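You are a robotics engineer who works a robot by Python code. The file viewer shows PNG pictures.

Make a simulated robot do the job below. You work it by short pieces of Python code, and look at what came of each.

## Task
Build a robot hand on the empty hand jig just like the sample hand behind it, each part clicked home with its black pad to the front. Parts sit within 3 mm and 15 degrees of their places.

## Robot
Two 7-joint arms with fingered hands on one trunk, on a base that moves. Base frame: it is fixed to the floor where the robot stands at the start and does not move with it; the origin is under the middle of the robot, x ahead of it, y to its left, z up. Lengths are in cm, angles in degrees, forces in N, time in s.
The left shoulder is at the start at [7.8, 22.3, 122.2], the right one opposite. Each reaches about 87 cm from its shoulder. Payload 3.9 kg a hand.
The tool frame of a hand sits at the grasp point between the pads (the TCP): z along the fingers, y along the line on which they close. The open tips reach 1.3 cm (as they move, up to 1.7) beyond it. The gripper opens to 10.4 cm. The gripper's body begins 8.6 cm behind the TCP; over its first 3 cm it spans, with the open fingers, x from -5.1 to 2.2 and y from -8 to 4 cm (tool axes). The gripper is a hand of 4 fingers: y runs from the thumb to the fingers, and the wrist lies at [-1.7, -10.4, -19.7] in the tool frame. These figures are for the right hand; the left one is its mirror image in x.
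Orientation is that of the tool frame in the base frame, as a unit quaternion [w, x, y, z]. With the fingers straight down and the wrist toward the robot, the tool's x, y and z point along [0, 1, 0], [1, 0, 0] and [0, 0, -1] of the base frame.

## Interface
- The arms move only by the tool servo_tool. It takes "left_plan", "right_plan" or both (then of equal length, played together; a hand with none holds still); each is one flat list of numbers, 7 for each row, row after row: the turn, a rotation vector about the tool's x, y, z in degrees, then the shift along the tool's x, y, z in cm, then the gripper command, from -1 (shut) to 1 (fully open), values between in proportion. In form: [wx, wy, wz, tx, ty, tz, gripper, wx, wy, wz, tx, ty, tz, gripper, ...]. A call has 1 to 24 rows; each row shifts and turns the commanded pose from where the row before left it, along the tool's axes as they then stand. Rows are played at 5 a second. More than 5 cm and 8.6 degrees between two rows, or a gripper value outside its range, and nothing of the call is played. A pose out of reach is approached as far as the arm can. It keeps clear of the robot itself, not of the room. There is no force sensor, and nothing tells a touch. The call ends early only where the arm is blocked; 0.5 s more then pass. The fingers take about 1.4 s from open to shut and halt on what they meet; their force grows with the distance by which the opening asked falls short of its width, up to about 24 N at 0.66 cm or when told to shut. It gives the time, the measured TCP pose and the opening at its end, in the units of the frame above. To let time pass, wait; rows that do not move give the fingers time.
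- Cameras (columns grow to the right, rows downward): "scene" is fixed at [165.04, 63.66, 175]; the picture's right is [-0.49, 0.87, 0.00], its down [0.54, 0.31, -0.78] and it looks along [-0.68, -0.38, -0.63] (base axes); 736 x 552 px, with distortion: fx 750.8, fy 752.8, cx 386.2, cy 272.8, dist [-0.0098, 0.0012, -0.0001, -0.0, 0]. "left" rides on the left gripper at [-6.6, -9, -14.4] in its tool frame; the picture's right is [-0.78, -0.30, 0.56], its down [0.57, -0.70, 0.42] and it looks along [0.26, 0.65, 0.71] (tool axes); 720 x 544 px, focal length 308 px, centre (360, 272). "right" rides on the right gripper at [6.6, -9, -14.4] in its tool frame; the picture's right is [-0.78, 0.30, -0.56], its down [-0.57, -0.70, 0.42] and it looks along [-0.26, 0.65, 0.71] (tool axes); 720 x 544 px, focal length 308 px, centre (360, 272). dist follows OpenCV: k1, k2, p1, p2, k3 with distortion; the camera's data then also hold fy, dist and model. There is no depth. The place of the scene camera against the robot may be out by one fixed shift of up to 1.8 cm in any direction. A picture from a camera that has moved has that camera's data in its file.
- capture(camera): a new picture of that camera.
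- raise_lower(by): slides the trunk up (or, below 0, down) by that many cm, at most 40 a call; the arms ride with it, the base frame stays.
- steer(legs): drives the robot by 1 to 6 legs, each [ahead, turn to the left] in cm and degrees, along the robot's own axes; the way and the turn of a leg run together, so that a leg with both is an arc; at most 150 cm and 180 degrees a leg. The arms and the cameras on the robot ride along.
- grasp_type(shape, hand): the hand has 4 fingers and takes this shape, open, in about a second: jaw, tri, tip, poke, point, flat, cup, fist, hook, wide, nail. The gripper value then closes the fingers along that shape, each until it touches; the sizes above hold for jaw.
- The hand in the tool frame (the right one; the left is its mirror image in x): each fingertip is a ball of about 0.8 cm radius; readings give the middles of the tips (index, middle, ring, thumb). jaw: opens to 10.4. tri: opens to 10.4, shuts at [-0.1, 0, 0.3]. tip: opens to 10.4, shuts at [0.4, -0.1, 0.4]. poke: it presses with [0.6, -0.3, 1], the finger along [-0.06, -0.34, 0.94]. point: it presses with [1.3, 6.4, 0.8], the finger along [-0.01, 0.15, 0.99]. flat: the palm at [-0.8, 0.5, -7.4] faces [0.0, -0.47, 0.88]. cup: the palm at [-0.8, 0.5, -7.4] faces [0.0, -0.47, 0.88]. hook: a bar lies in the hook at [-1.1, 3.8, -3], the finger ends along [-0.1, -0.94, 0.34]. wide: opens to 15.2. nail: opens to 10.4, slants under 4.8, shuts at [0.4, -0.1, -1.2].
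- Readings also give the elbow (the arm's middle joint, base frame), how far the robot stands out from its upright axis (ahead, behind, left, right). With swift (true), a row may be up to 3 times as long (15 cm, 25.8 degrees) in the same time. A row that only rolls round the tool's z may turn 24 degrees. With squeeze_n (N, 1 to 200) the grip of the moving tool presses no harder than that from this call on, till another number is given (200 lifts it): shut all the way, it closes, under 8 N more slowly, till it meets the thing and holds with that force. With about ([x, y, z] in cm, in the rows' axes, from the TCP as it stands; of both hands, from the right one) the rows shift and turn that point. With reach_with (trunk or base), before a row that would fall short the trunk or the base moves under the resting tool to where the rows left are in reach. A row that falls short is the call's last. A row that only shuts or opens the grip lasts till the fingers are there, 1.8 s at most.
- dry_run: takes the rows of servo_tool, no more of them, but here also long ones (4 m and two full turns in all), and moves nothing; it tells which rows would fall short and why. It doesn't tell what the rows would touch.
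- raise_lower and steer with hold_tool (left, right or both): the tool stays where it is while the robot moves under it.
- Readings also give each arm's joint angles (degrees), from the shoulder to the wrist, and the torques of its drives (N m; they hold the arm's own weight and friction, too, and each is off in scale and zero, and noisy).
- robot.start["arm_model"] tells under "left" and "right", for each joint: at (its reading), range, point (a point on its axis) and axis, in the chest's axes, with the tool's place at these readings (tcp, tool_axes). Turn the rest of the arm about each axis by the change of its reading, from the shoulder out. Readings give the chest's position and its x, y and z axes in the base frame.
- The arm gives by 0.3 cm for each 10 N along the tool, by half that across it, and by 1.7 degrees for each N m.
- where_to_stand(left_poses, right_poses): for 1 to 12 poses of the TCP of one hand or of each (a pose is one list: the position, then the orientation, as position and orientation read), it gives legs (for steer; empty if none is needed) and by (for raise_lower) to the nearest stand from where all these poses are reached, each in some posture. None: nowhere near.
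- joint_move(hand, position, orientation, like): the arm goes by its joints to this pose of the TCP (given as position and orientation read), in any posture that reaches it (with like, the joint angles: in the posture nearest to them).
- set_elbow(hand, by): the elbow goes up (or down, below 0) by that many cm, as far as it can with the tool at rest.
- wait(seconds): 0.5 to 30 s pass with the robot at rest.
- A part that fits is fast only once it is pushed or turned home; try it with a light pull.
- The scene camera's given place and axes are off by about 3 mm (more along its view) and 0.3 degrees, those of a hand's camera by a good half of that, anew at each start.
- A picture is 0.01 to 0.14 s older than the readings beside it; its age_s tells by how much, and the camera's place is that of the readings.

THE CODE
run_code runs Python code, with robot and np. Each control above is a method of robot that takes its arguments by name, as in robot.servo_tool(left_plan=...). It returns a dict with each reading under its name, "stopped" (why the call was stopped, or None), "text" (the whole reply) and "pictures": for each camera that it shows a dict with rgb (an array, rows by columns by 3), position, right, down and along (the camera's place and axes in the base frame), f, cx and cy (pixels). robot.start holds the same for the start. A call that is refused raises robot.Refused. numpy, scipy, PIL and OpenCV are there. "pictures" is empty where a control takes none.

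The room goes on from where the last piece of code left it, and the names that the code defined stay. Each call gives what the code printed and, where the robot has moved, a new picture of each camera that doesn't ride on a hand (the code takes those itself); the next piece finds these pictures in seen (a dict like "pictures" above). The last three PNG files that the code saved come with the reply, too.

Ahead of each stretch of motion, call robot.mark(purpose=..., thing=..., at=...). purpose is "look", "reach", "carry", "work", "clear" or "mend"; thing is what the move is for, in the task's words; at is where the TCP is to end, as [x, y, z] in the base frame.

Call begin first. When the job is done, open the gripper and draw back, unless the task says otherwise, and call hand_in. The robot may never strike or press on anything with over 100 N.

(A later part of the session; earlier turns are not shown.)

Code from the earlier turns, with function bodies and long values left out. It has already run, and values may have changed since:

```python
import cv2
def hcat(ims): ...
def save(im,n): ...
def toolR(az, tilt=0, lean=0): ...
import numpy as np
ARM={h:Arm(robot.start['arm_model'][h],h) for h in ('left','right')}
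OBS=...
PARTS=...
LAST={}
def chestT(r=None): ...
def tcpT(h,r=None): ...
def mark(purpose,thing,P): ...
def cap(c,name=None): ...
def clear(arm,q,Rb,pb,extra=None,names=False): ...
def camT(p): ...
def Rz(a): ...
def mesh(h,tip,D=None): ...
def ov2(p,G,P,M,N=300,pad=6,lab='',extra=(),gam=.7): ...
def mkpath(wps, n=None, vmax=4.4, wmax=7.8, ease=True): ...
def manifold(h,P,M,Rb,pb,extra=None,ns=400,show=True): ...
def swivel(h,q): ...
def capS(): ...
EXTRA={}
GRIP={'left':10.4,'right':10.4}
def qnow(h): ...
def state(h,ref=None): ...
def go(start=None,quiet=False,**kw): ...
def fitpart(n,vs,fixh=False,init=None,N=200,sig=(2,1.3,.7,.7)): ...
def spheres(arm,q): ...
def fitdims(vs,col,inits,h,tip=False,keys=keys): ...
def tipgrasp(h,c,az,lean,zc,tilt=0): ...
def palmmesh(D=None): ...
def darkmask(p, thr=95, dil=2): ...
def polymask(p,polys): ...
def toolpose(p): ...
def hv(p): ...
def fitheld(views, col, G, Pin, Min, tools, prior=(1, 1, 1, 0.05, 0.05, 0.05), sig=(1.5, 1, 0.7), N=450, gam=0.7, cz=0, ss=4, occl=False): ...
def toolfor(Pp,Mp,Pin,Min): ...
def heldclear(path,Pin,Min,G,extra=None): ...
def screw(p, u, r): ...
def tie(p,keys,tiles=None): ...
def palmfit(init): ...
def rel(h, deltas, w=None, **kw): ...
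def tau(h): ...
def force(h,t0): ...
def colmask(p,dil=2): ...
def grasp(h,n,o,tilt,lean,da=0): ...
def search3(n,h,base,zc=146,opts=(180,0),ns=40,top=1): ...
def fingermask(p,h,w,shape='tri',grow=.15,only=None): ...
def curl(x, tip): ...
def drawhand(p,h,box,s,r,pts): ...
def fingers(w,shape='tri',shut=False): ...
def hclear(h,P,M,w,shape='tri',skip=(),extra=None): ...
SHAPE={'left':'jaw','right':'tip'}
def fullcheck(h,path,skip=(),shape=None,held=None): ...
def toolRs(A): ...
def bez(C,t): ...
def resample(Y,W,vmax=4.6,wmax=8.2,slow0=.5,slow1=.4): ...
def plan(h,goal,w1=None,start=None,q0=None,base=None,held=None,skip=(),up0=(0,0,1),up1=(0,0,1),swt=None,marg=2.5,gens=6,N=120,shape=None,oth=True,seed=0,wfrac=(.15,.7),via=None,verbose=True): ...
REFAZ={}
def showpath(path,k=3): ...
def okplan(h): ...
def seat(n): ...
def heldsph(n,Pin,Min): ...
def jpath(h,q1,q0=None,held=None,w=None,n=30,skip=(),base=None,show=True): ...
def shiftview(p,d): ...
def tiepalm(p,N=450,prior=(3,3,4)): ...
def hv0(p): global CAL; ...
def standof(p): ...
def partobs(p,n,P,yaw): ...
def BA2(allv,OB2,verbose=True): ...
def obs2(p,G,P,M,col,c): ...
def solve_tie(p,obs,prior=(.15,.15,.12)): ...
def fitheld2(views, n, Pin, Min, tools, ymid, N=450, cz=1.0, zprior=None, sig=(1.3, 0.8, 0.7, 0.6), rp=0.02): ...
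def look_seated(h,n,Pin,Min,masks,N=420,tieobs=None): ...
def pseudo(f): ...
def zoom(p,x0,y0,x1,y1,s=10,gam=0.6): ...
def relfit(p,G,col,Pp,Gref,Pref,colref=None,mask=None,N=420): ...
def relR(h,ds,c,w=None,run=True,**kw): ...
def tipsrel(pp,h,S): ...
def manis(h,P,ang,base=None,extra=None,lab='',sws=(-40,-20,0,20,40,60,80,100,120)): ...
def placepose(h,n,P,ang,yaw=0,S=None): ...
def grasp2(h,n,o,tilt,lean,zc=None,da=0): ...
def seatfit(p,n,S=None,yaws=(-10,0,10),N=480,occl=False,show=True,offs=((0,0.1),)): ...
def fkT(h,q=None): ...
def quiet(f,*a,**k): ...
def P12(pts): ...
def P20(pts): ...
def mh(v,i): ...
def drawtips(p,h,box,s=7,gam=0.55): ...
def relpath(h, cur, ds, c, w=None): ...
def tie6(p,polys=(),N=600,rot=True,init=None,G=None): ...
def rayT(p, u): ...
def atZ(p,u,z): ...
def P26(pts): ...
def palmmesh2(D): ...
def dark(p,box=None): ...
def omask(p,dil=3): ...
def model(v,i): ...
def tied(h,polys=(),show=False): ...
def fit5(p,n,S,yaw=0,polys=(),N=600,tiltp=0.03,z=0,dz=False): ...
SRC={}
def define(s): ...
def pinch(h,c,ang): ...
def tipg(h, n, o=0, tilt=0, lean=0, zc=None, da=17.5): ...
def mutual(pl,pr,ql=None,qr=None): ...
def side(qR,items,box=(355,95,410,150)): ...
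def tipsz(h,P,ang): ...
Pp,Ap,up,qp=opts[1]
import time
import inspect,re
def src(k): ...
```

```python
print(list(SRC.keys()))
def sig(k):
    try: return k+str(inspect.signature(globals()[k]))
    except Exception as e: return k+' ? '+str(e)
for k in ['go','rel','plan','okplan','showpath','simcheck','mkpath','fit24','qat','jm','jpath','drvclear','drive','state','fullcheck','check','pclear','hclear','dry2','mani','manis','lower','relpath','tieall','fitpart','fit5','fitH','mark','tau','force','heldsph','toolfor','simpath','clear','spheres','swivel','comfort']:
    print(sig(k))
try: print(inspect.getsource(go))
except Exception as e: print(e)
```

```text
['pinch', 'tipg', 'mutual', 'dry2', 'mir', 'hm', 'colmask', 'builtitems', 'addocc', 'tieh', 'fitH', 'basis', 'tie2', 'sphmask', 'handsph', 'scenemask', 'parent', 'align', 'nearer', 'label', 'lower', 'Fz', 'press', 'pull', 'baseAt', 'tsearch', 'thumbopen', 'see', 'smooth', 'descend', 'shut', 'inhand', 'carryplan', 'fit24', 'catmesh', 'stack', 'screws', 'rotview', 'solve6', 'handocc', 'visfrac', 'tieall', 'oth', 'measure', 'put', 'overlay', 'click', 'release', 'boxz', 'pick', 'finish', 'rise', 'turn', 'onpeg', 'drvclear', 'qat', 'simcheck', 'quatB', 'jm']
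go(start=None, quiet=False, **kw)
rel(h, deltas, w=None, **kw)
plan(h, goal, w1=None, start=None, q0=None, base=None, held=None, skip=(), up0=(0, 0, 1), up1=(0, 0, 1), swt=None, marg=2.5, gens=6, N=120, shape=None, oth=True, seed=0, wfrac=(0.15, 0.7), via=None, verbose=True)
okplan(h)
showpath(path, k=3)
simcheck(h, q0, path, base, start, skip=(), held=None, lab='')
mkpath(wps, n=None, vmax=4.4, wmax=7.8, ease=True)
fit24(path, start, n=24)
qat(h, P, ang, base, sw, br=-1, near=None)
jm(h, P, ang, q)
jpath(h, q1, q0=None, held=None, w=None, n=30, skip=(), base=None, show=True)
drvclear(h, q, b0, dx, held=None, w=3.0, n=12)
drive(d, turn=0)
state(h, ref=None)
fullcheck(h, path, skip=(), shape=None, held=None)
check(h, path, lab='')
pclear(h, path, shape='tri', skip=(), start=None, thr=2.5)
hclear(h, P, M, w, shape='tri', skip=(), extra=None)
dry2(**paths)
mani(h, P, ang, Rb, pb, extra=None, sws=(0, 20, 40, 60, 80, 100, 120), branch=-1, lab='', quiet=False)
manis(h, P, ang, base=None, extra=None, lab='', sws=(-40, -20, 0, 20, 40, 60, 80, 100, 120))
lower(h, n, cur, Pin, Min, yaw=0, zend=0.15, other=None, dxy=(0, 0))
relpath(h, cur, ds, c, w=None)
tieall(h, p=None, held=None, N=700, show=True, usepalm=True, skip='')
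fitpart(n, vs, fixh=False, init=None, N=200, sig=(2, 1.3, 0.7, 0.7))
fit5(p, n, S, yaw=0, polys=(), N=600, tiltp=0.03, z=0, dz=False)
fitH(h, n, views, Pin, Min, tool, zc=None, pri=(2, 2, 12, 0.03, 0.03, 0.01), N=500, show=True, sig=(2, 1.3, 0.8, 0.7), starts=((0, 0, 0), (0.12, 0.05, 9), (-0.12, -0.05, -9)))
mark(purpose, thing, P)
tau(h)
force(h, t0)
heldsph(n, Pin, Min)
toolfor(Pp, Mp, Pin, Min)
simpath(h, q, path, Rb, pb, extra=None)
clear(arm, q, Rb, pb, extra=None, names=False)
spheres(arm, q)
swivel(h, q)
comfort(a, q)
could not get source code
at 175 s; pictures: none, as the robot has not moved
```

```python
for k in ['fit24','qat','jm','drvclear','simcheck','lower','tieall','dry2','rise']:
    print(src(k))
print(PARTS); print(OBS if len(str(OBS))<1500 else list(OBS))
```

```text
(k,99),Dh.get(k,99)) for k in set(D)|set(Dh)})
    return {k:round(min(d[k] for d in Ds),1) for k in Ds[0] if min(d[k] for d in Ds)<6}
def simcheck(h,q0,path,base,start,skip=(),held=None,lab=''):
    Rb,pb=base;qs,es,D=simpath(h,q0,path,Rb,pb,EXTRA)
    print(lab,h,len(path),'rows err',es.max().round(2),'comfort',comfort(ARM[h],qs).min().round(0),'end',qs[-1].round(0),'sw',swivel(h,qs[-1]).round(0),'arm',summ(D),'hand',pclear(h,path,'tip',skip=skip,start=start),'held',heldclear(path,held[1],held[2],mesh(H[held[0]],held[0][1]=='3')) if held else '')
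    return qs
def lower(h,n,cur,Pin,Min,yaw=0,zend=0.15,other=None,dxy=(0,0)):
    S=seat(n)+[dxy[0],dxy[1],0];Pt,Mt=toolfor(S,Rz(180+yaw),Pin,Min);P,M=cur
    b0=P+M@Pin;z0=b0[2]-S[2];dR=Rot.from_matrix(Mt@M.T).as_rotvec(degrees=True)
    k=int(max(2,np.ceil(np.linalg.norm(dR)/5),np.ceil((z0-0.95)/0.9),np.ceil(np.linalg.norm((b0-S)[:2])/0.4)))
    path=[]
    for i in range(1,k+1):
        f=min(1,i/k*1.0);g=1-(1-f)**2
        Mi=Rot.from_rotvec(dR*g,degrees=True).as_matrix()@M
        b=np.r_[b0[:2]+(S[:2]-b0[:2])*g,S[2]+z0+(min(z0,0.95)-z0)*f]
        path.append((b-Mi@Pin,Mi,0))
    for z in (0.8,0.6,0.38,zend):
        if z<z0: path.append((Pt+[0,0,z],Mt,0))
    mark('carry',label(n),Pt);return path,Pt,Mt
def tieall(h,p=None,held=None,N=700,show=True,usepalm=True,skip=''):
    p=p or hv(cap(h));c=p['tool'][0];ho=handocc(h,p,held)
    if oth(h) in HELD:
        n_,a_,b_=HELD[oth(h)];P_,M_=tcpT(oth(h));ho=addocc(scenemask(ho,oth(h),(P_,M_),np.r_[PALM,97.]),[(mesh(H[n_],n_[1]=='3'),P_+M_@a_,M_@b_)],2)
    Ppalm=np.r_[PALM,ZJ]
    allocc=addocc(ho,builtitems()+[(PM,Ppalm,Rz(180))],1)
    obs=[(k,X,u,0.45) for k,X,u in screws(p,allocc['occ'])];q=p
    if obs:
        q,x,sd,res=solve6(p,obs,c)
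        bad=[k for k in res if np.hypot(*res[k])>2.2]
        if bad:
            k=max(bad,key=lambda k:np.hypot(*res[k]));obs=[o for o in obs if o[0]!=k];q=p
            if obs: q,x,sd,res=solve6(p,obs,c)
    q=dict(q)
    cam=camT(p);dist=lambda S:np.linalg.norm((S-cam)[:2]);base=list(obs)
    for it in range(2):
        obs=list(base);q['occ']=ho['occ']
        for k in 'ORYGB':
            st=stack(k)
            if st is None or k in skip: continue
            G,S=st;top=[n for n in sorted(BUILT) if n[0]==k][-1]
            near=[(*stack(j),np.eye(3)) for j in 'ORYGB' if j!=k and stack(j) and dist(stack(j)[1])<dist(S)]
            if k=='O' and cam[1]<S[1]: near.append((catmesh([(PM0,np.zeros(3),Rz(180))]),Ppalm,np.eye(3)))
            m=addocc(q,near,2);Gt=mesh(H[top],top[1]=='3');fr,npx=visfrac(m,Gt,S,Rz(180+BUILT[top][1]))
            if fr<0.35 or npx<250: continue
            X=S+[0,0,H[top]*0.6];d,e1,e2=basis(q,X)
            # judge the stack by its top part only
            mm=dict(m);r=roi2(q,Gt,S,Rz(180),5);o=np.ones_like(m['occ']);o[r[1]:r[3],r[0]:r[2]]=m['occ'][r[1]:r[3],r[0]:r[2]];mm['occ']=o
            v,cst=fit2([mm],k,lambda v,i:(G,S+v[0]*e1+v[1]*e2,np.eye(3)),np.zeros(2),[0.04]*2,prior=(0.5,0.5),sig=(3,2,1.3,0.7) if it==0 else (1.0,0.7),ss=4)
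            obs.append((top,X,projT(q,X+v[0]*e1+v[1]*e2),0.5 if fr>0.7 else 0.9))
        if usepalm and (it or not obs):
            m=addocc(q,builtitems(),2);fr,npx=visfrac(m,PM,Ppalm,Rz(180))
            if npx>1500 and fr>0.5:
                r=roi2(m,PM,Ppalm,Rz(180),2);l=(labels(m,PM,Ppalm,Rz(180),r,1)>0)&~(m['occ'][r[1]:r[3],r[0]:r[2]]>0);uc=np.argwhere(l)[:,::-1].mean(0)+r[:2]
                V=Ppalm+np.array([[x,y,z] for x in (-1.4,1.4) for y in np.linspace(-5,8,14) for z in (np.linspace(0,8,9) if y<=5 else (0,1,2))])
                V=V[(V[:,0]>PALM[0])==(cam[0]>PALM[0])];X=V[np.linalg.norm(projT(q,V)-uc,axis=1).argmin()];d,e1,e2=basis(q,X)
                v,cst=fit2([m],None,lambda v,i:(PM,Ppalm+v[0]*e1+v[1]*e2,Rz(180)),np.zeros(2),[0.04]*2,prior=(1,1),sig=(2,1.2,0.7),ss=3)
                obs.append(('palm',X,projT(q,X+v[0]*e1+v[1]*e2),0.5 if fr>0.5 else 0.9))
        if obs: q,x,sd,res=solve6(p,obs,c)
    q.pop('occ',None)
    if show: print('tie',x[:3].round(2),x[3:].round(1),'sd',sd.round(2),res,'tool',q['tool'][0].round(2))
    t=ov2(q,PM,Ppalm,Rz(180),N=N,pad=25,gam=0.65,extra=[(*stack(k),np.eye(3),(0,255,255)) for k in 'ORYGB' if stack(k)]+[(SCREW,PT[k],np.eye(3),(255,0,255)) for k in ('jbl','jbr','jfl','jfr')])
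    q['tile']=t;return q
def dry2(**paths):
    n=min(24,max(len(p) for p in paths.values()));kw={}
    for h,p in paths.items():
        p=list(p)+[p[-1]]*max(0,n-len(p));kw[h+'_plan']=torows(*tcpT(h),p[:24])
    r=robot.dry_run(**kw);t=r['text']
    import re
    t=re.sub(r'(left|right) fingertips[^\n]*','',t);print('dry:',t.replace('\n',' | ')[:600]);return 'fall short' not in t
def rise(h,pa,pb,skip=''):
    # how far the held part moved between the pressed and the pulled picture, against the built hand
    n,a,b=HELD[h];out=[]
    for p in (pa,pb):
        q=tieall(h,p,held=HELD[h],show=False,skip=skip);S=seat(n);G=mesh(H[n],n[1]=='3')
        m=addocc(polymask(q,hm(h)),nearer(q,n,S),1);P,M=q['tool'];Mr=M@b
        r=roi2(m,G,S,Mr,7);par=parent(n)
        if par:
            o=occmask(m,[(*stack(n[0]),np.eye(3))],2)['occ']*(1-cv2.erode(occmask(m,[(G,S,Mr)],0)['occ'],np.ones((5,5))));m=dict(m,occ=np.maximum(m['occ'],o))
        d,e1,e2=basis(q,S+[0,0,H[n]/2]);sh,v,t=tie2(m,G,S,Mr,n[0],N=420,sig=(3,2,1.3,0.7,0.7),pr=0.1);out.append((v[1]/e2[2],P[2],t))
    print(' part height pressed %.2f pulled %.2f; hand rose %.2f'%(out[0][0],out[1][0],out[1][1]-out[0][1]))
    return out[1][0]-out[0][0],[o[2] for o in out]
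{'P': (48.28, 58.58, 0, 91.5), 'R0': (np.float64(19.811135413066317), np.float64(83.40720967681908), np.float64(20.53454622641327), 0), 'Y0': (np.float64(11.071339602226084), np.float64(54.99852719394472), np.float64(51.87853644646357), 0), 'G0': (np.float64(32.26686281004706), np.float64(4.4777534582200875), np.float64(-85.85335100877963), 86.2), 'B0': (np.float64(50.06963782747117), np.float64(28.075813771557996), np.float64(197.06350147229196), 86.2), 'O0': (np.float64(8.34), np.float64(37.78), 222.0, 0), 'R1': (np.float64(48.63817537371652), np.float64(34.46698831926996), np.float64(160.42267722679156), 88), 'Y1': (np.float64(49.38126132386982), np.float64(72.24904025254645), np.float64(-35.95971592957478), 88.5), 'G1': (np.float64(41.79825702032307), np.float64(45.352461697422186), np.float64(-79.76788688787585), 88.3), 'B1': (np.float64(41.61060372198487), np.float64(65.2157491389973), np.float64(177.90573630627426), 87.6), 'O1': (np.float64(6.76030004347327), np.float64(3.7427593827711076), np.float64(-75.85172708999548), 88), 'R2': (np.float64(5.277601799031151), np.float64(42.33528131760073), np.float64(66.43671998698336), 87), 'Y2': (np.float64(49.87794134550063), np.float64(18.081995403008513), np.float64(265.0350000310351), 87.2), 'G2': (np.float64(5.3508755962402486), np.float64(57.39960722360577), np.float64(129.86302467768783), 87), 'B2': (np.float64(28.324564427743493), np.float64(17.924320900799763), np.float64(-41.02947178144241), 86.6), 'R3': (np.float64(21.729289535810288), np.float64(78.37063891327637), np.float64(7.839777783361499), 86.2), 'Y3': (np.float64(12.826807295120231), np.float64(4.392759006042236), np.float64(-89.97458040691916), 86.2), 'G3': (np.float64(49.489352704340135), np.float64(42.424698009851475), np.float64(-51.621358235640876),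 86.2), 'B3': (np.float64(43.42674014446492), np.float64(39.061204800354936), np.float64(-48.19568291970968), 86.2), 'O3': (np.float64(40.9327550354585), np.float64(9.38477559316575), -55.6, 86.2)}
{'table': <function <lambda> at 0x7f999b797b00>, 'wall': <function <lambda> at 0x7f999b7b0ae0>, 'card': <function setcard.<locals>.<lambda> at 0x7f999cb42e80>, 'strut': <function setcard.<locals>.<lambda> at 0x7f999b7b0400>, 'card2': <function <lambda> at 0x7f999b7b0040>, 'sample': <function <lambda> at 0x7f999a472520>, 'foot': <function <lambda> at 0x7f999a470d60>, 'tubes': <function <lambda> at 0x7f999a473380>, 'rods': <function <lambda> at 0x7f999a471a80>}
at 175 s; pictures: none, as the robot has not moved
```

```python
print(src('fit24'));print(src('qat'));print(src('jm'));print(src('drvclear'))
pl=hv(cap('left'));pr=hv(cap('right'));ps=capS()
save(hcat([pl['rgb'],pr['rgb']]),'a.png');save(ps['rgb'],'b.png')
print(state('left',-55),state('right',107),GRIP,SHAPE,REFAZ)
```

```text
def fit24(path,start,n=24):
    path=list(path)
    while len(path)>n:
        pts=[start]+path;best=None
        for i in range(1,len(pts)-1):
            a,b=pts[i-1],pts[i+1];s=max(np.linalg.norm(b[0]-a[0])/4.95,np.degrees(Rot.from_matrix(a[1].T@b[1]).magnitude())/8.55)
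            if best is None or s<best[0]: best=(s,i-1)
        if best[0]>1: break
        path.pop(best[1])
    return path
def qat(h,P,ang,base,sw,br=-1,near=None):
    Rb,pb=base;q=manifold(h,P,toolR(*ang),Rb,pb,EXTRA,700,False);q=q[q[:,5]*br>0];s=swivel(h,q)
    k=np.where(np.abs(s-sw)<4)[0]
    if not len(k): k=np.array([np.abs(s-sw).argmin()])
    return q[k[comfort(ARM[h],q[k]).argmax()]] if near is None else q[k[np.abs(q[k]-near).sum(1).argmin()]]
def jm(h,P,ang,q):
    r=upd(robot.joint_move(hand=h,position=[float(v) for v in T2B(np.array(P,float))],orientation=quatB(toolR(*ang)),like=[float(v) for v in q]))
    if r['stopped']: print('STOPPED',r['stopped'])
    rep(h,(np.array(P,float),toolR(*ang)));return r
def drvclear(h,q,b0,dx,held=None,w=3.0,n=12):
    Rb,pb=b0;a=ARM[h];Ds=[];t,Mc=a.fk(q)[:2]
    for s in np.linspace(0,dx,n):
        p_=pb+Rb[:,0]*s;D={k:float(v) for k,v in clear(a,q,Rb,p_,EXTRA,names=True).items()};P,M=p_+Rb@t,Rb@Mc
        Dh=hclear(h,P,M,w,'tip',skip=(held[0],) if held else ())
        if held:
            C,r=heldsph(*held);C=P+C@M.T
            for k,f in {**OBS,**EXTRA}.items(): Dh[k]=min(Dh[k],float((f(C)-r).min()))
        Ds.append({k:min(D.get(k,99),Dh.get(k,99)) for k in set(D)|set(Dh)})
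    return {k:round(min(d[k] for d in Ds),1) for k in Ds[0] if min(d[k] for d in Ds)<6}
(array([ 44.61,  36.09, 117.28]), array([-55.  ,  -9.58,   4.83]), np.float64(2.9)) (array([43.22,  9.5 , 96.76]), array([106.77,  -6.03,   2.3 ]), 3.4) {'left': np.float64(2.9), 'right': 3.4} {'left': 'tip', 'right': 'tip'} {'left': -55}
at 175 s; pictures: a.png, b.png
```

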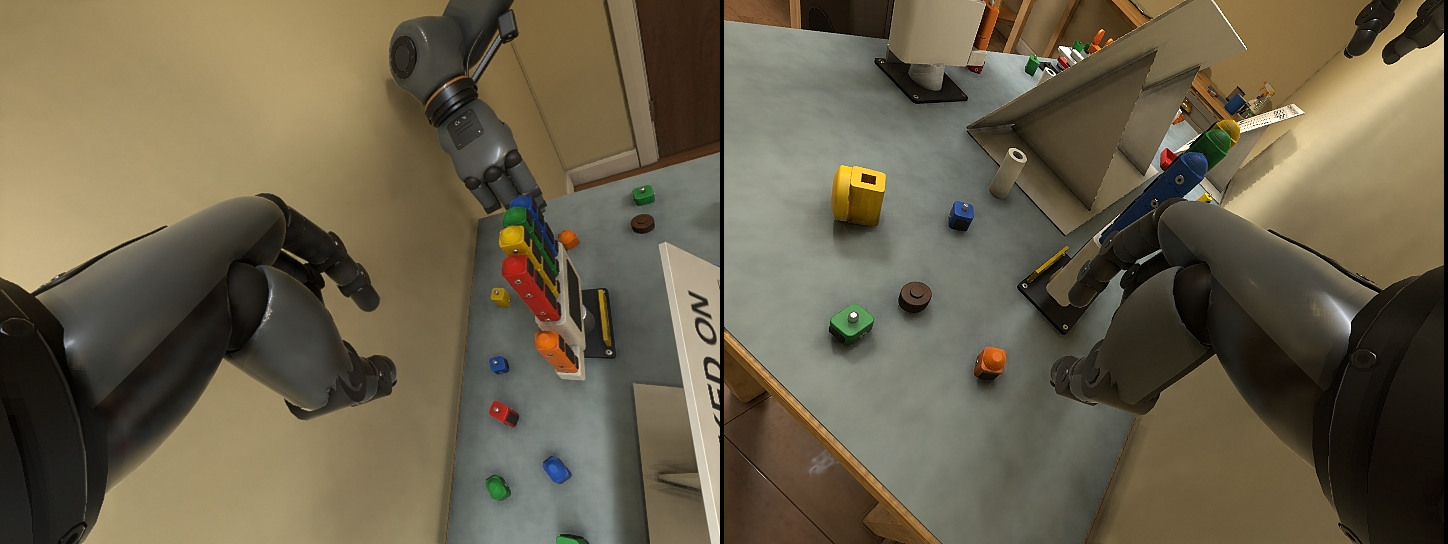

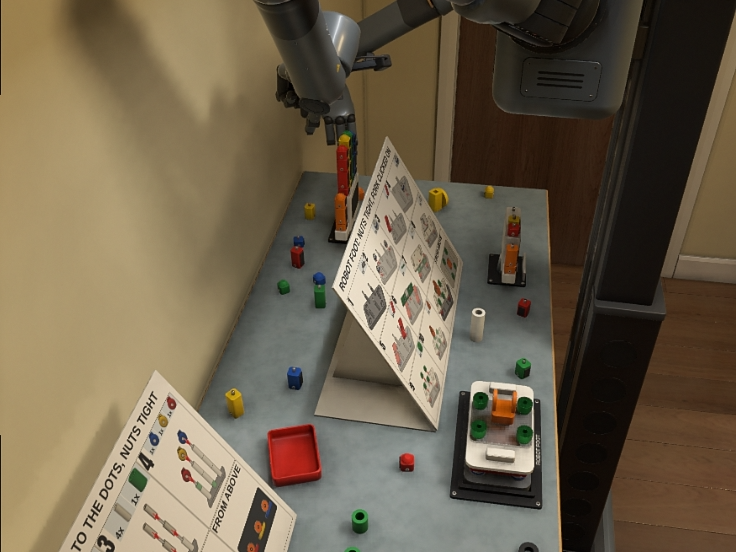

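```python
REFAZ['right']=107
PARTS['B0']=(50.0,28.06,198.3,86.2);PARTS['O3']=(40.91,9.44,-54.4,86.2)
gB=tipg('left','B0',90,-3,13,1.3);gB=(gB[0],np.r_[gB[1][0]-360*round((gB[1][0]+55)/360),gB[1][1:]]);print(gB)
gO=tipg('right','O3',180,-6,0);gO=(gO[0],np.r_[gO[1][0]-360*round((gO[1][0]-107)/360),gO[1][1:]]);print(gO)
print(len(up),[ (p[0].round(1)) for p in up[::2]])
base=chestT()
pl=plan('left',(gB[0]+[0,0,3.2],gB[1]),w1=3.2,skip=('B0',),swt=105,marg=2.0,gens=8,N=160)
showpath(pl,2);print(okplan('left'))
```

```text
(array([50.28, 28.15, 86.71]), array([-52.34,  -7.11,  11.31]))
(array([41.27,  9.59, 86.53]), array([106.7 ,  -5.68,   1.95]))
9 [array([50.1, 28.3, 88.9]), array([49.3, 29.3, 97. ]), array([ 48.5,  31.5, 105.5]), array([ 46.4,  35. , 113.3]), array([ 44. ,  36. , 117.5])]
plan left 8 rows cost 11.0 {'err': 0.01, 'arm': 2.0, 'hand': 0.43, 'handmin': 2.27, 'comfort': 12.0, 'sw': 110.0, 'len': 29.0} [  68.   12. -128.   68.  -13.  -30.  114.]
(47,34,112|-60,-9,4) > (49,32,103|-65,-10,5) > (50,30,95|-60,-9,9) > (50,28,90|-52,-7,11)
True
at 175 s; pictures: none, as the robot has not moved
```

```python
cl=tcpT('left');cr=tcpT('right')
hovB=(pl[-1][0],pl[-1][1])
dB=descend('left',hovB,gB,w=2.9,w0=3.2)
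qs=simcheck('left',qnow('left'),list(pl)+list(dB),base,(*cl,2.9),skip=('B0',))
Rb,pb=base
for i,q in enumerate(qs): 
    D=clear(ARM['left'],q,Rb,pb,EXTRA,names=True);print(i,q.round(0),round(float(swivel('left',q))),{k:round(float(v),1) for k,v in D.items() if v<4})
pr_=mkpath([state('right',107),(gO[0]+[0,0,3.2],gO[1],3.4)],n=len(pl))
qs=simcheck('right',qnow('right'),list(pr_)+list(descend('right',pr_[-1][:2],gO,w=3.0,w0=3.4)),base,(*cr,3.4),skip=('O3',))
mutual(pl,pr_);dry2(left=pl,right=pr_)
```

```text
left 12 rows err 0.01 comfort 13.0 end [  63.    8. -128.   59.  -18.  -27.  117.] sw 106.0 arm {'table': 2.9, 'wall': 2.0, 'card': 2.1, 'strut': 5.0, 'sample': 1.5} hand {'table': 0.25, 'wall': 2.03, 'card': 2.05, 'sample': 1.5, 'loose': 1.92} held 
0 [ 108.   47. -134.  124.  -11.  -27.  119.] 128 {}
1 [  99.   45. -130.  116.  -17.  -23.  119.] 124 {}
2 [  90.   42. -126.  106.  -24.  -19.  118.] 119 {'wall': 3.7}
3 [  81.   37. -122.   96.  -29.  -17.  117.] 114 {'wall': 2.9, 'card': 3.8}
4 [  75.   31. -121.   87.  -31.  -18.  117.] 111 {'wall': 2.4, 'card': 2.1}
5 [  72.   23. -124.   78.  -26.  -23.  117.] 111 {'wall': 2.1, 'card': 3.5}
6 [  70.   15. -127.   72.  -17.  -28.  115.] 111 {'wall': 2.0, 'sample': 3.0}
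7 [  69.   12. -128.   68.  -13.  -30.  115.] 110 {'wall': 2.0, 'card': 3.7, 'sample': 2.4}
8 [  68.   11. -128.   67.  -14.  -30.  115.] 110 {'wall': 2.0, 'card': 3.6, 'sample': 2.2}
9 [  66.   10. -128.   63.  -15.  -28.  116.] 108 {'wall': 2.0, 'card': 3.4, 'sample': 1.9}
10 [  63.    9. -128.   60.  -17.  -27.  116.] 107 {'table': 3.4, 'wall': 2.0, 'card': 3.1, 'sample': 1.7}
11 [  63.    8. -128.   59.  -18.  -27.  117.] 106 {'table': 2.9, 'wall': 2.0, 'card': 3.0, 'sample': 1.5}
 right 12 rows err 0.01 comfort 37.0 end [ 23.  43. -50.  41. -69.  74.  46.] sw 79.0 arm {'table': 2.9, 'wall': 3.3, 'sample': 3.2} hand {'table': 0.12} held 
arms apart: min 9.8 at row 7 end 9.8
dry: every row is in reach |  |
at 175 s; pictures: scene
```

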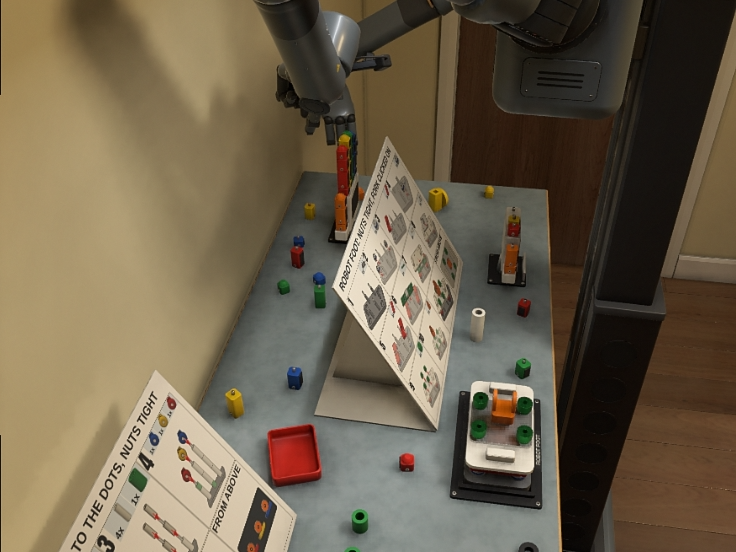

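```python
mark('reach',label('B0')+' and '+label('O3'),gB[0])
r=go(left=pl,right=pr_)
print(qnow('left').round(0),swivel('left',qnow('left')),qnow('right').round(0))
pB,vB,tsB=see('left','B0');pO,vO,tsO=see('right','O3')
save(hcat(tsB+tsO),'a.png');save(hcat([pB['rgb'],pO['rgb']]),'b.png')
```

```text
left P[49.93 28.05 90.57] ang[-52.3  -7.1  11.5] w3.18 sw110 q[  69.   12. -128.   69.  -12.  -30.  113.] zc145.7 {'wall': 2.4, 'card': 3.2, 'strut': 5.5, 'sample': 2.2} err[-0.35 -0.1   0.66] [ 0.1 -0.1  0.1]
right P[41.02  9.54 89.88] ang[106.7  -5.5   1.6] w3.56 sw82 q[ 22.  49. -50.  50. -69.  74.  51.] zc145.7 {'wall': 5.6, 'sample': 3.5} err[-0.25 -0.05  0.15] [-0.1 -0.4  0. ]
[  69.   12. -128.   69.  -12.  -30.  113.] 109.7052709303143 [ 22.  49. -50.  50. -69.  74.  51.]
B0 [ 49.96  28.36 214.97   1.6 ] dev 0.0 411.7
O3 [ 40.91   9.37 -55.09   2.05] dev 0.0 44.7
at 177 s; pictures: scene, a.png, b.png
```

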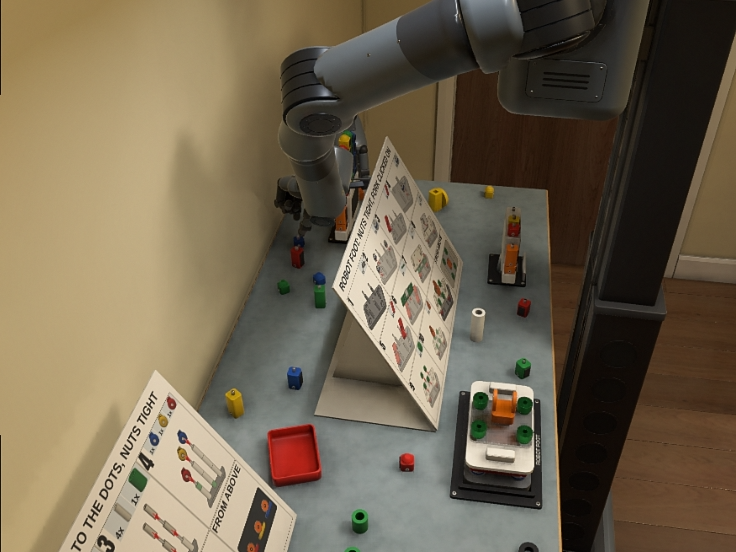

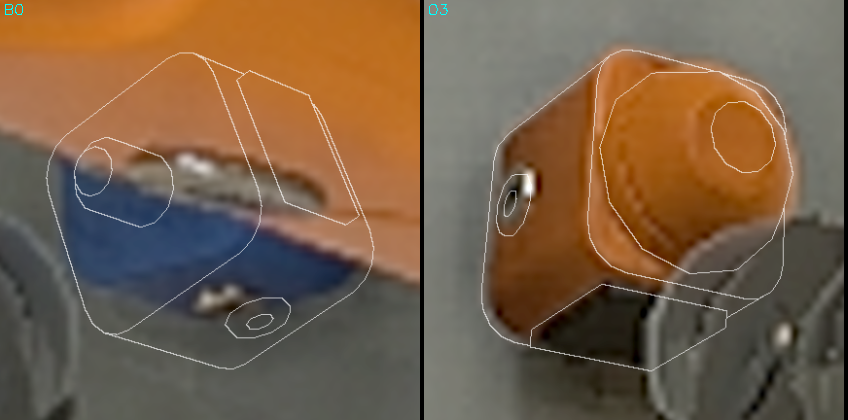

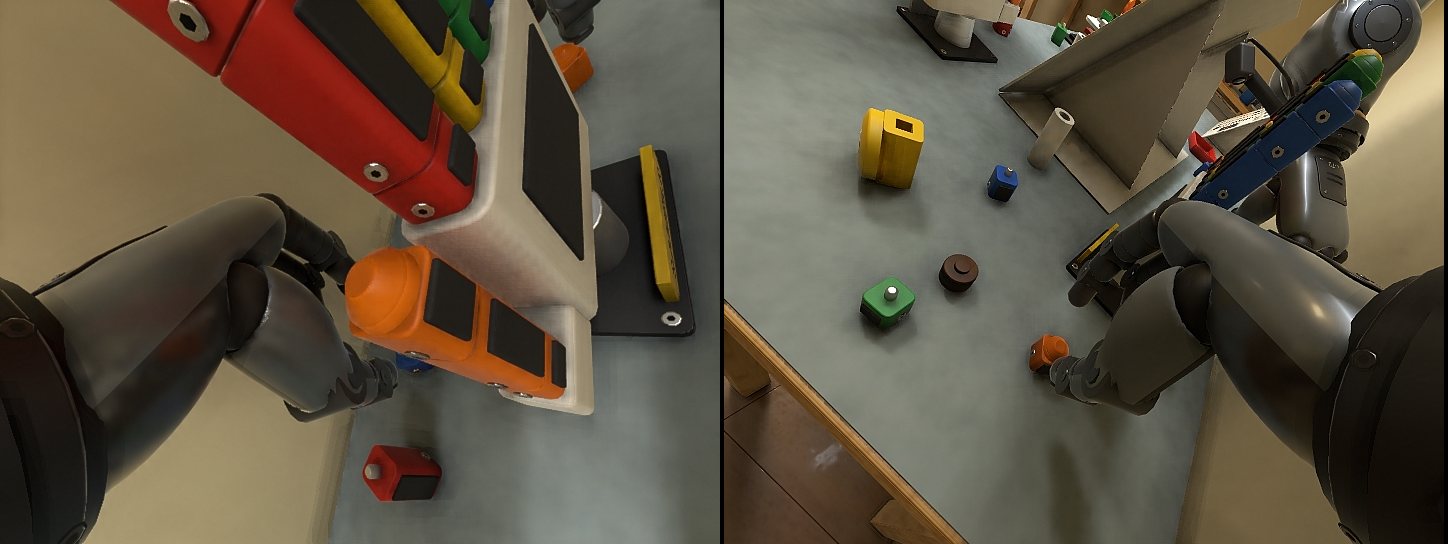

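```python
print('cam now',camT(pB).round(1))
Mg=toolR(*gB[1]);print('cam at grasp',(gB[0]+Mg@np.array([-6.6,-9,-14.4])).round(1))
C,r=spheres(ARM['left'],qnow('left')[None]);Rb,pb=chestT();Cw=pb+C[0]@Rb.T
for k in ('sample','card','wall'):
    d=OBS[k](Cw)-r;i=d.argsort()[:3];print(k,[(Cw[j].round(1).tolist(),round(float(r[j]),1),round(float(d[j]),1)) for j in i])
print(LAST['left_joint_torques'] if 'left_joint_torques' in LAST else list(LAST.keys()))
ps2=capS();d=cv2.absdiff(ps['rgb'],ps2['rgb'])
save(hcat([cv2.resize(x[100:330,250:480],None,fx=3,fy=3,interpolation=cv2.INTER_CUBIC) for x in (ps2['rgb'],d)]),'a.png')
save(cv2.resize(pO['rgb'][0:300,380:720],None,fx=3,fy=3,interpolation=cv2.INTER_CUBIC),'b.png')
```

```text
cam now [ 36.4  30.9 101.9]
cam at grasp [36.6 31.1 98.3]
sample [([46.3, 30.2, 97.9], 2.1, 2.2), ([46.0, 32.2, 101.5], 3.4, 2.3), ([46.5, 30.5, 96.3], 1.8, 2.8)]
card [([40.1, 47.2, 113.0], 4.1, 3.2), ([40.2, 45.9, 111.1], 4.1, 3.2), ([40.0, 48.5, 115.0], 4.1, 3.6)]
wall [([52.7, 27.7, 99.4], 1.6, 2.4), ([50.9, 28.8, 100.1], 2.0, 3.8), ([49.2, 30.0, 100.7], 2.3, 5.2)]
['stopped', 'text', 't', 'left_position', 'left_orientation', 'left_gripper_width', 'left_shape', 'left_fingertips', 'left_joint angles', 'left_joint torques', 'left_elbow', 'right_position', 'right_orientation', 'right_gripper_width', 'right_shape', 'right_fingertips', 'right_joint angles', 'right_joint torques', 'right_elbow', "left joints allow a turn about the tool's z of", "right joints allow a turn about the tool's z of", 'trunk travel left (down, up)', 'robot x, y, heading', 'stands out', 'chest position', 'chest axes']
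at 177 s; pictures: a.png, b.png
```

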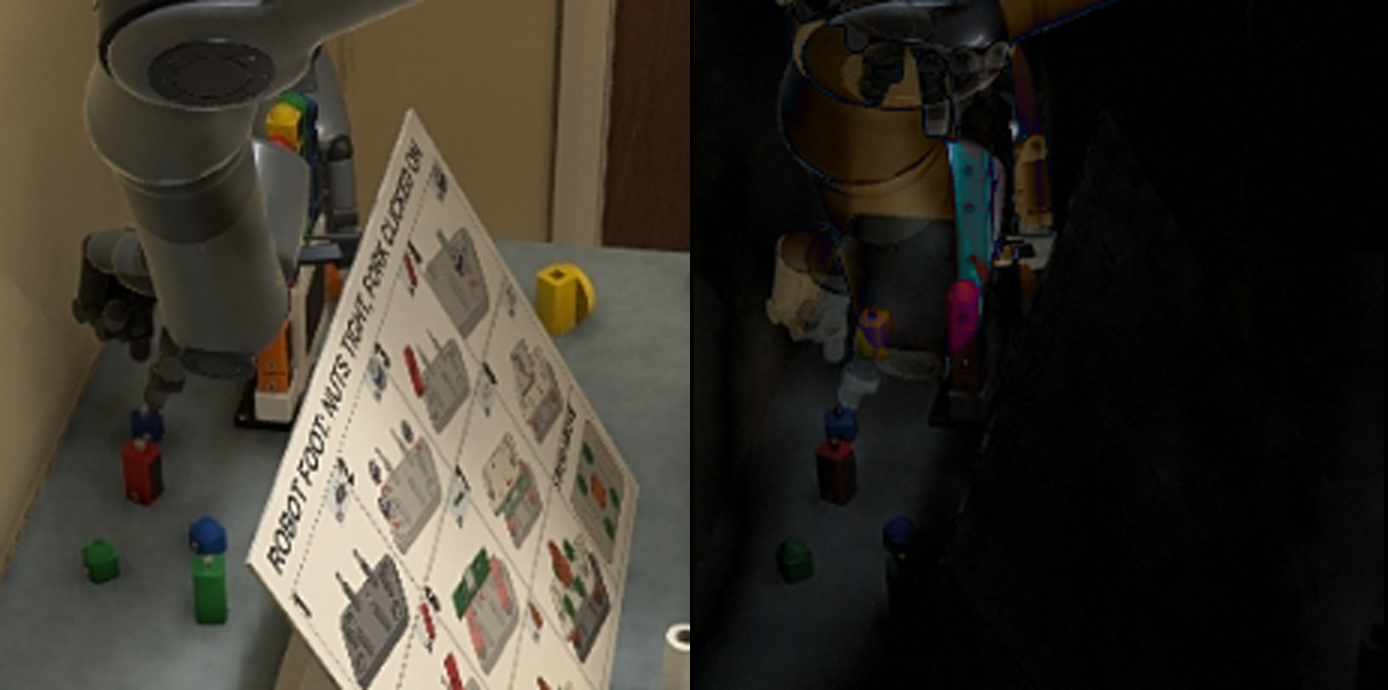

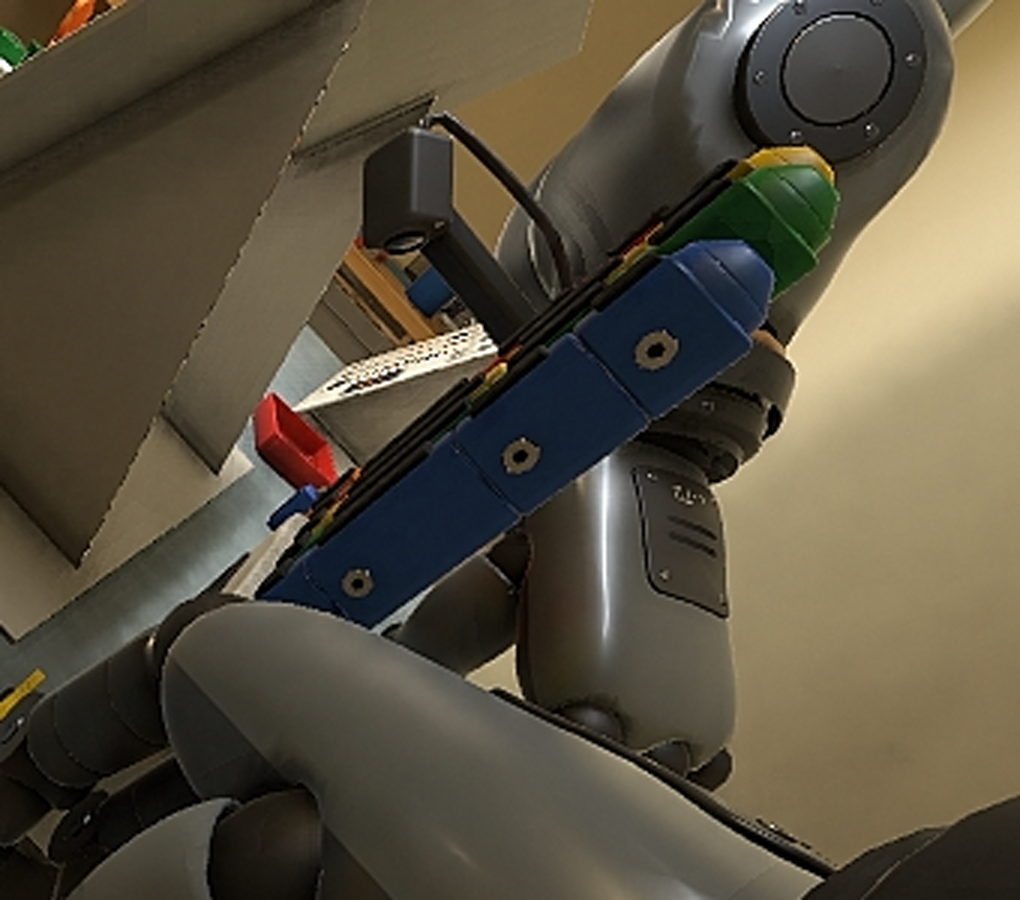

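```python
print(src('thumbopen'));print(src('addocc'));print(src('colmask'))
pB=hv(cap('left'));m=thumbopen('left',pB)
hsv=cv2.cvtColor(pB['rgb'],cv2.COLOR_RGB2HSV);om=((hsv[...,0]<22)&(hsv[...,1]>90)).astype(np.uint8)
om=cv2.morphologyEx(om,cv2.MORPH_CLOSE,np.ones((9,9)));om=cv2.dilate(om,np.ones((3,3)))
m=dict(m,occ=np.maximum(m['occ'],om))
PARTS['B0']=(50.0,28.06,198.3,86.2)
t0=ov2(pB,mesh(1.6,False),np.array([50.0,28.06,85]),Rz(198.3),N=420,pad=12,gam=0.6)
v,ts=fitpart('B0',[m],fixh=True,N=420)
save(hcat([t0]+ts),'a.png');print(pB['tool'][0],tcpT('left')[0])
```

```text
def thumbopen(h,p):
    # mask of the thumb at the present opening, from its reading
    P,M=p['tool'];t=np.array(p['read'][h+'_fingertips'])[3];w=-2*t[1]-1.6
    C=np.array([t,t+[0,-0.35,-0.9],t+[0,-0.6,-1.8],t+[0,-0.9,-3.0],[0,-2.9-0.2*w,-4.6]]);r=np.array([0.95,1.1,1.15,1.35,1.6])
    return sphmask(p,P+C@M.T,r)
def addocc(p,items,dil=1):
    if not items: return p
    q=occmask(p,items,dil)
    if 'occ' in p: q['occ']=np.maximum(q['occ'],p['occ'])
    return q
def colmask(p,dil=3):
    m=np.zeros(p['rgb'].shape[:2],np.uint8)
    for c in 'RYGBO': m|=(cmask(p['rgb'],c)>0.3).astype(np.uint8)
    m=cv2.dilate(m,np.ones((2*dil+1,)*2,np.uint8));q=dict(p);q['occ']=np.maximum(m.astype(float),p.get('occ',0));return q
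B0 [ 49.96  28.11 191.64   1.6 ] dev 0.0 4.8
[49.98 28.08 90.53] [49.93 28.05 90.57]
at 177 s; pictures: a.png
```

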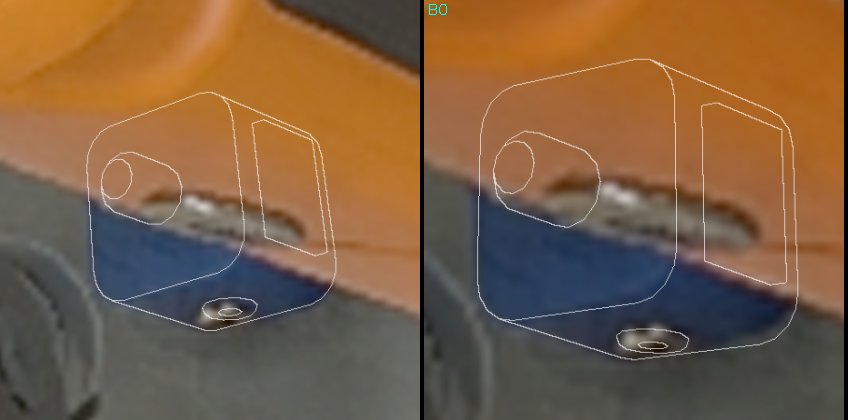

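```python
define('''
def orangeocc(p):
    hsv=cv2.cvtColor(p['rgb'],cv2.COLOR_RGB2HSV);om=((hsv[...,0]<22)&(hsv[...,1]>90)).astype(np.uint8)
    om=cv2.morphologyEx(om,cv2.MORPH_CLOSE,np.ones((9,9)));om=cv2.dilate(om,np.ones((3,3)))
    return dict(p,occ=np.maximum(p.get('occ',0),om))
def near360(g,az): return (g[0],np.r_[g[1][0]+360*round((az-g[1][0])/360),g[1][1:]])
''')
PARTS['B0']=(49.98,28.08,196.5,0);PARTS['O3']=(vO[0],vO[1],vO[2],0)
gB=near360(tipg('left','B0',90,-3,13,1.3),-55);gO=near360(tipg('right','O3',180,-6,0),107)
dl=descend('left',pB['tool'],(gB[0]+[0,0,0.3],gB[1]),w=2.9);dr=descend('right',pO['tool'],gO,w=3.0)
fullcheck('left',dl,skip=('B0',));fullcheck('right',dr,skip=('O3',))
if dry2(left=dl,right=dr):
    mark('reach',label('B0')+' and '+label('O3'),gB[0])
    go(start={'left':pB['tool'],'right':pO['tool']},left=dl,right=dr)
    pB=hv(cap('left'));print(pB['tool'][0],gB[0])
    t0=ov2(pB,mesh(1.6,False),np.array([49.98,28.08,85]),Rz(196.5),N=420,pad=22,gam=0.6)
    pO2,vO2,ts=see('right','O3');PARTS['O3']=(*vO2[:3],0);print('O err',(pO2['tool'][1].T@(tipg('right','O3',180,-6,0)[0]-pO2['tool'][0])).round(2))
    save(hcat([t0]+ts),'a.png');save(hcat([pB['rgb'],pO2['rgb']]),'b.png')
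```

```text
left 4 rows; ik err 0.01 comfort 20.0 end q [  62.    9. -126.   57.  -21.  -23.  116.] sw 105.0 {'table': 3.2, 'wall': 2.1, 'card': 2.8, 'strut': 4.7, 'sample': 1.9}
   hand {'table': 0.55, 'wall': 2.06, 'sample': 1.88, 'loose': 1.87} 
 right 4 rows; ik err 0.01 comfort 36.0 end q [ 24.  42. -51.  38. -68.  75.  45.] sw 79.0 {'table': 2.9, 'wall': 5.3, 'sample': 3.3}
   hand {'table': 0.12} 
dry: every row is in reach |  | 
left P[50.22 28.29 86.59] ang[-54.4  -7.3  11.3] w2.89 sw98 q[  58.   10. -121.   55.  -22.  -22.  111.] zc145.9 {'table': 2.9, 'wall': 2.3, 'card': 1.8, 'strut': 4.5, 'sample': 1.7} err[-0.04  0.13 -0.42] [-0.2 -0.1 -0.3]
right P[41.28  9.75 86.61] ang[106.2  -6.1   2. ] w2.76 sw79 q[ 24.  42. -52.  37. -68.  75.  45.] zc145.9 {'table': 3.0, 'wall': 5.4, 'sample': 3.1} err[0.01 0.23 0.08] [0.4 0.1 0.2]
[50.19 28.2  86.6 ] [50.26 28.16 86.71]
O3 [ 40.8    9.77 -55.1    2.05] dev 0.0 79.3
O err [0.04 0.2  0.09]
at 179 s; pictures: scene, a.png, b.png
```

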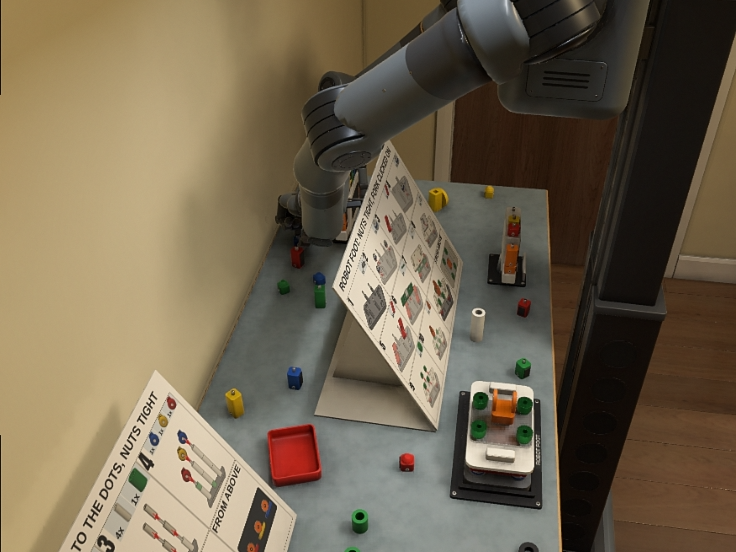

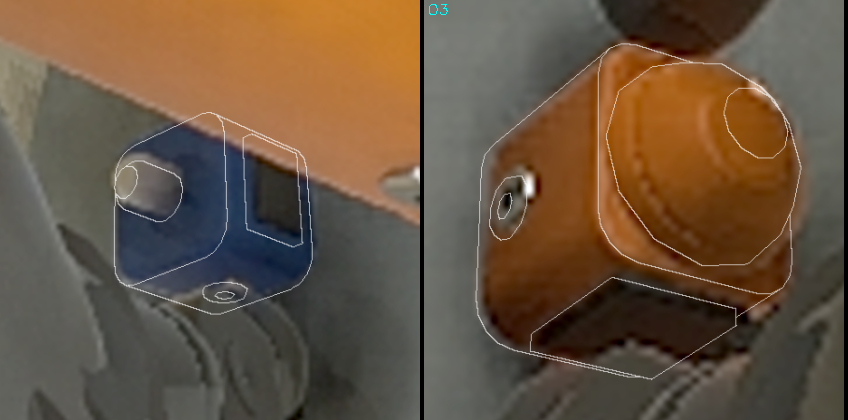

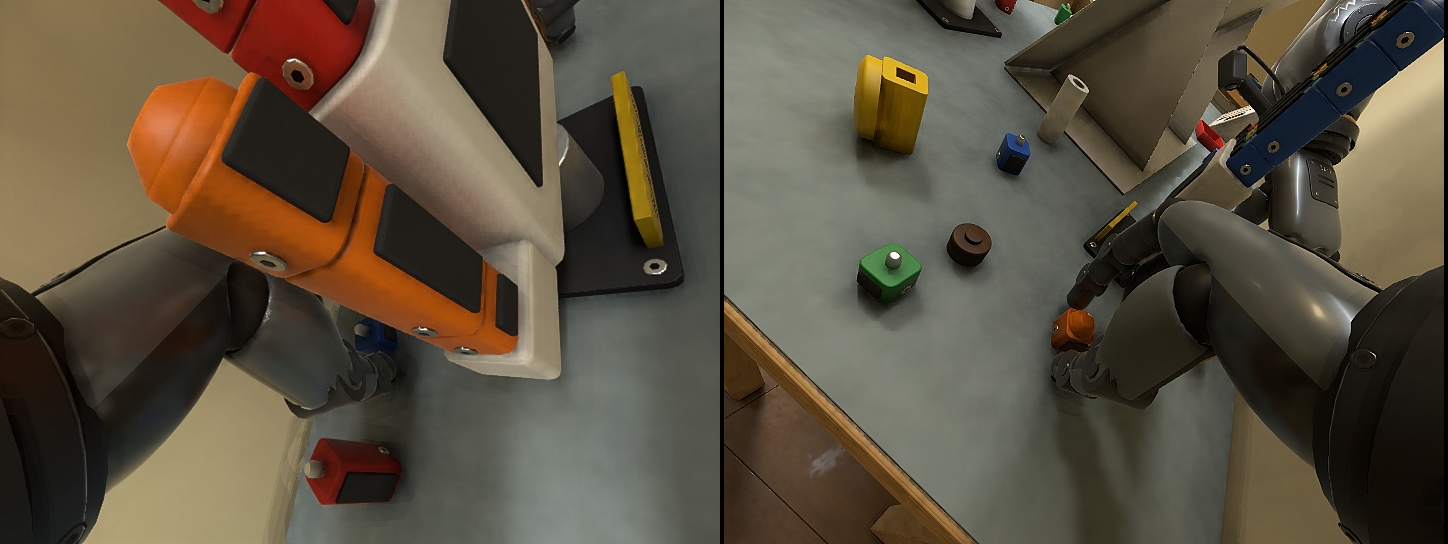

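```python
Rb,pb=chestT();P,M=tcpT('left')
q=manifold('left',P,M,Rb,pb,EXTRA,900,False);q=q[q[:,5]<0];s=swivel('left',q)
for sw in (115,110,105,98,94,90,86,80):
    j=np.abs(s-sw).argmin();D=clear(ARM['left'],q[j],Rb,pb,EXTRA,names=True);print(round(s[j]),q[j].round(0),{k:round(float(v),1) for k,v in D.items() if v<5}, 'elbow z',(pb+Rb@ARM['left'].fk(q[j])[2][3]).round(1) if 0 else '')
print(LAST['left_elbow'],LAST['left_joint angles'],LAST['trunk travel left (down, up)'])
print(robot.start['arm_model']['left'].keys() if isinstance(robot.start['arm_model']['left'],dict) else '')
print(ARM['left'].lo if hasattr(ARM['left'],'lo') else vars(ARM['left']).keys(), ARM['left'].hi if hasattr(ARM['left'],'hi') else '')
```

```text
114 [  65.    6. -134.   54.  -24.  -23.  128.] {'table': 2.8, 'wall': 2.1, 'card': 3.9, 'strut': 4.4, 'sample': 1.9} elbow z 
110 [  63.    7. -130.   55.  -24.  -23.  123.] {'table': 2.8, 'wall': 2.1, 'card': 3.3, 'strut': 4.4, 'sample': 1.9} elbow z 
105 [  61.    8. -126.   55.  -23.  -22.  119.] {'table': 2.8, 'wall': 2.1, 'card': 2.8, 'strut': 4.4, 'sample': 1.9} elbow z 
97 [  57.   10. -120.   55.  -23.  -22.  110.] {'table': 2.8, 'wall': 2.1, 'card': 1.8, 'strut': 4.4, 'sample': 1.9} elbow z 
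95 [  56.   10. -118.   55.  -22.  -22.  108.] {'table': 2.8, 'wall': 2.1, 'card': 1.5, 'strut': 4.4, 'sample': 1.9} elbow z 
90 [  54.   11. -114.   55.  -22.  -22.  102.] {'table': 2.8, 'wall': 2.1, 'card': 0.8, 'strut': 4.4, 'sample': 1.9} elbow z 
85 [  51.   12. -111.   55.  -21.  -22.   97.] {'table': 2.8, 'wall': 2.1, 'card': 0.1, 'strut': 4.4, 'sample': 1.9} elbow z 
80 [  49.   12. -107.   56.  -20.  -21.   91.] {'table': 2.8, 'wall': 2.1, 'card': -0.8, 'strut': 4.4, 'sample': 1.9} elbow z 
[91.79, 15.05, 129.21] [57.7, 9.7, -120.9, 55.4, -22.2, -22.5, 110.7] [-91.1, 2.9]
dict_keys(['at', 'range', 'point', 'axis', 'slides', 'tcp', 'tool_axes'])
dict_keys(['q0', 'rng', 'P', 'A', 'tcp', 'M', 'side', 'm', 'K', 'K2'])
at 179 s; pictures: none, as the robot has not moved
```

```python
vB2,_=fitpart('B0',[orangeocc(thumbopen('left',pB))],fixh=True,N=420)
r=go(left=[(*tcpT('left'),0)],right=[(*tcpT('right'),0)])
define('''
def gripfit(h,n,p,v,occ=None):
    P,M=p['tool'];Pin=M.T@(np.r_[v[:2],85.]-P);Min=M.T@Rz(v[2]);PARTS[n]=(v[0],v[1],v[2],0)
    PLACED.add(n);q=hv(cap(h));ft=np.array(LAST[h+'_fingertips']);print('tips',ft[0],ft[3],'w',LAST[h+'_gripper_width'])
    m=polymask(q,hm(h));m=occ(m) if occ else m
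    a,b,ts=fitH(h,n,[m],Pin,Min,q['tool'],pri=(0.5,0.5,25,0.6,0.6,0.01),show=True)
    inhand(h,n,a,b,Pin,Min);HELD[h]=(n,a,b);return ts
''')
ts=gripfit('left','B0',pB,vB2,orangeocc)+gripfit('right','O3',pO2,vO2)
save(hcat(ts),'a.png')
```

```text
B0 [ 49.95  28.   197.62   1.6 ] dev 0.0 18.8
left P[50.26 28.26 86.57] ang[-54.4  -7.3  11.3] w1.46 sw98 q[  58.   10. -121.   55.  -22.  -23.  111.] zc145.9 {'table': 2.9, 'wall': 2.3, 'card': 1.8, 'strut': 4.5, 'sample': 1.7} err[ 0.04 -0.03 -0.02] [0. 0. 0.]
right P[41.29  9.74 86.59] ang[106.3  -6.1   2.2] w1.53 sw79 q[ 24.  42. -52.  37. -68.  75.  45.] zc145.9 {'table': 2.9, 'wall': 5.4, 'sample': 3.1} err[ 0.01 -0.01 -0.02] [-0.1  0.2  0. ]
tips [-0.81  1.32  0.29] [ 0.41 -1.29  0.04] w 1.46
held B0 d [-0.09  0.07 -0.  ] [-0.4  0.2  4.7] costs [(10, 5), (12, 18), (13, 14)] | bottom rel seat [ 41.64   1.17 -11.5 ] rot [ 0.9 -0.5 13. ]
 in hand: shift [-0.07  0.06  0.  ] turn [-0.8  0.6 -4.6] tips in part [[-0.14, 1.3, 1.35], [-0.25, -1.59, 1.47]]
tips [0.82 1.31 0.34] [-0.43 -1.56  0.14] w 1.53
held O3 d [-0.28  0.12 -0.  ] [ -1.   -0.8 -14.9] costs [(41, -15), (42, -18), (82, 29)] | bottom rel seat [ 32.74 -27.64 -10.86] rot [ -0.7  -3.3 139.5]
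 in hand: shift [-0.33  0.16 -0.  ] turn [ 2.7  0.7 14.7] tips in part [[-1.25, 0.01, 1.41], [1.84, -0.53, 1.31]]
at 180 s; pictures: scene, a.png
```

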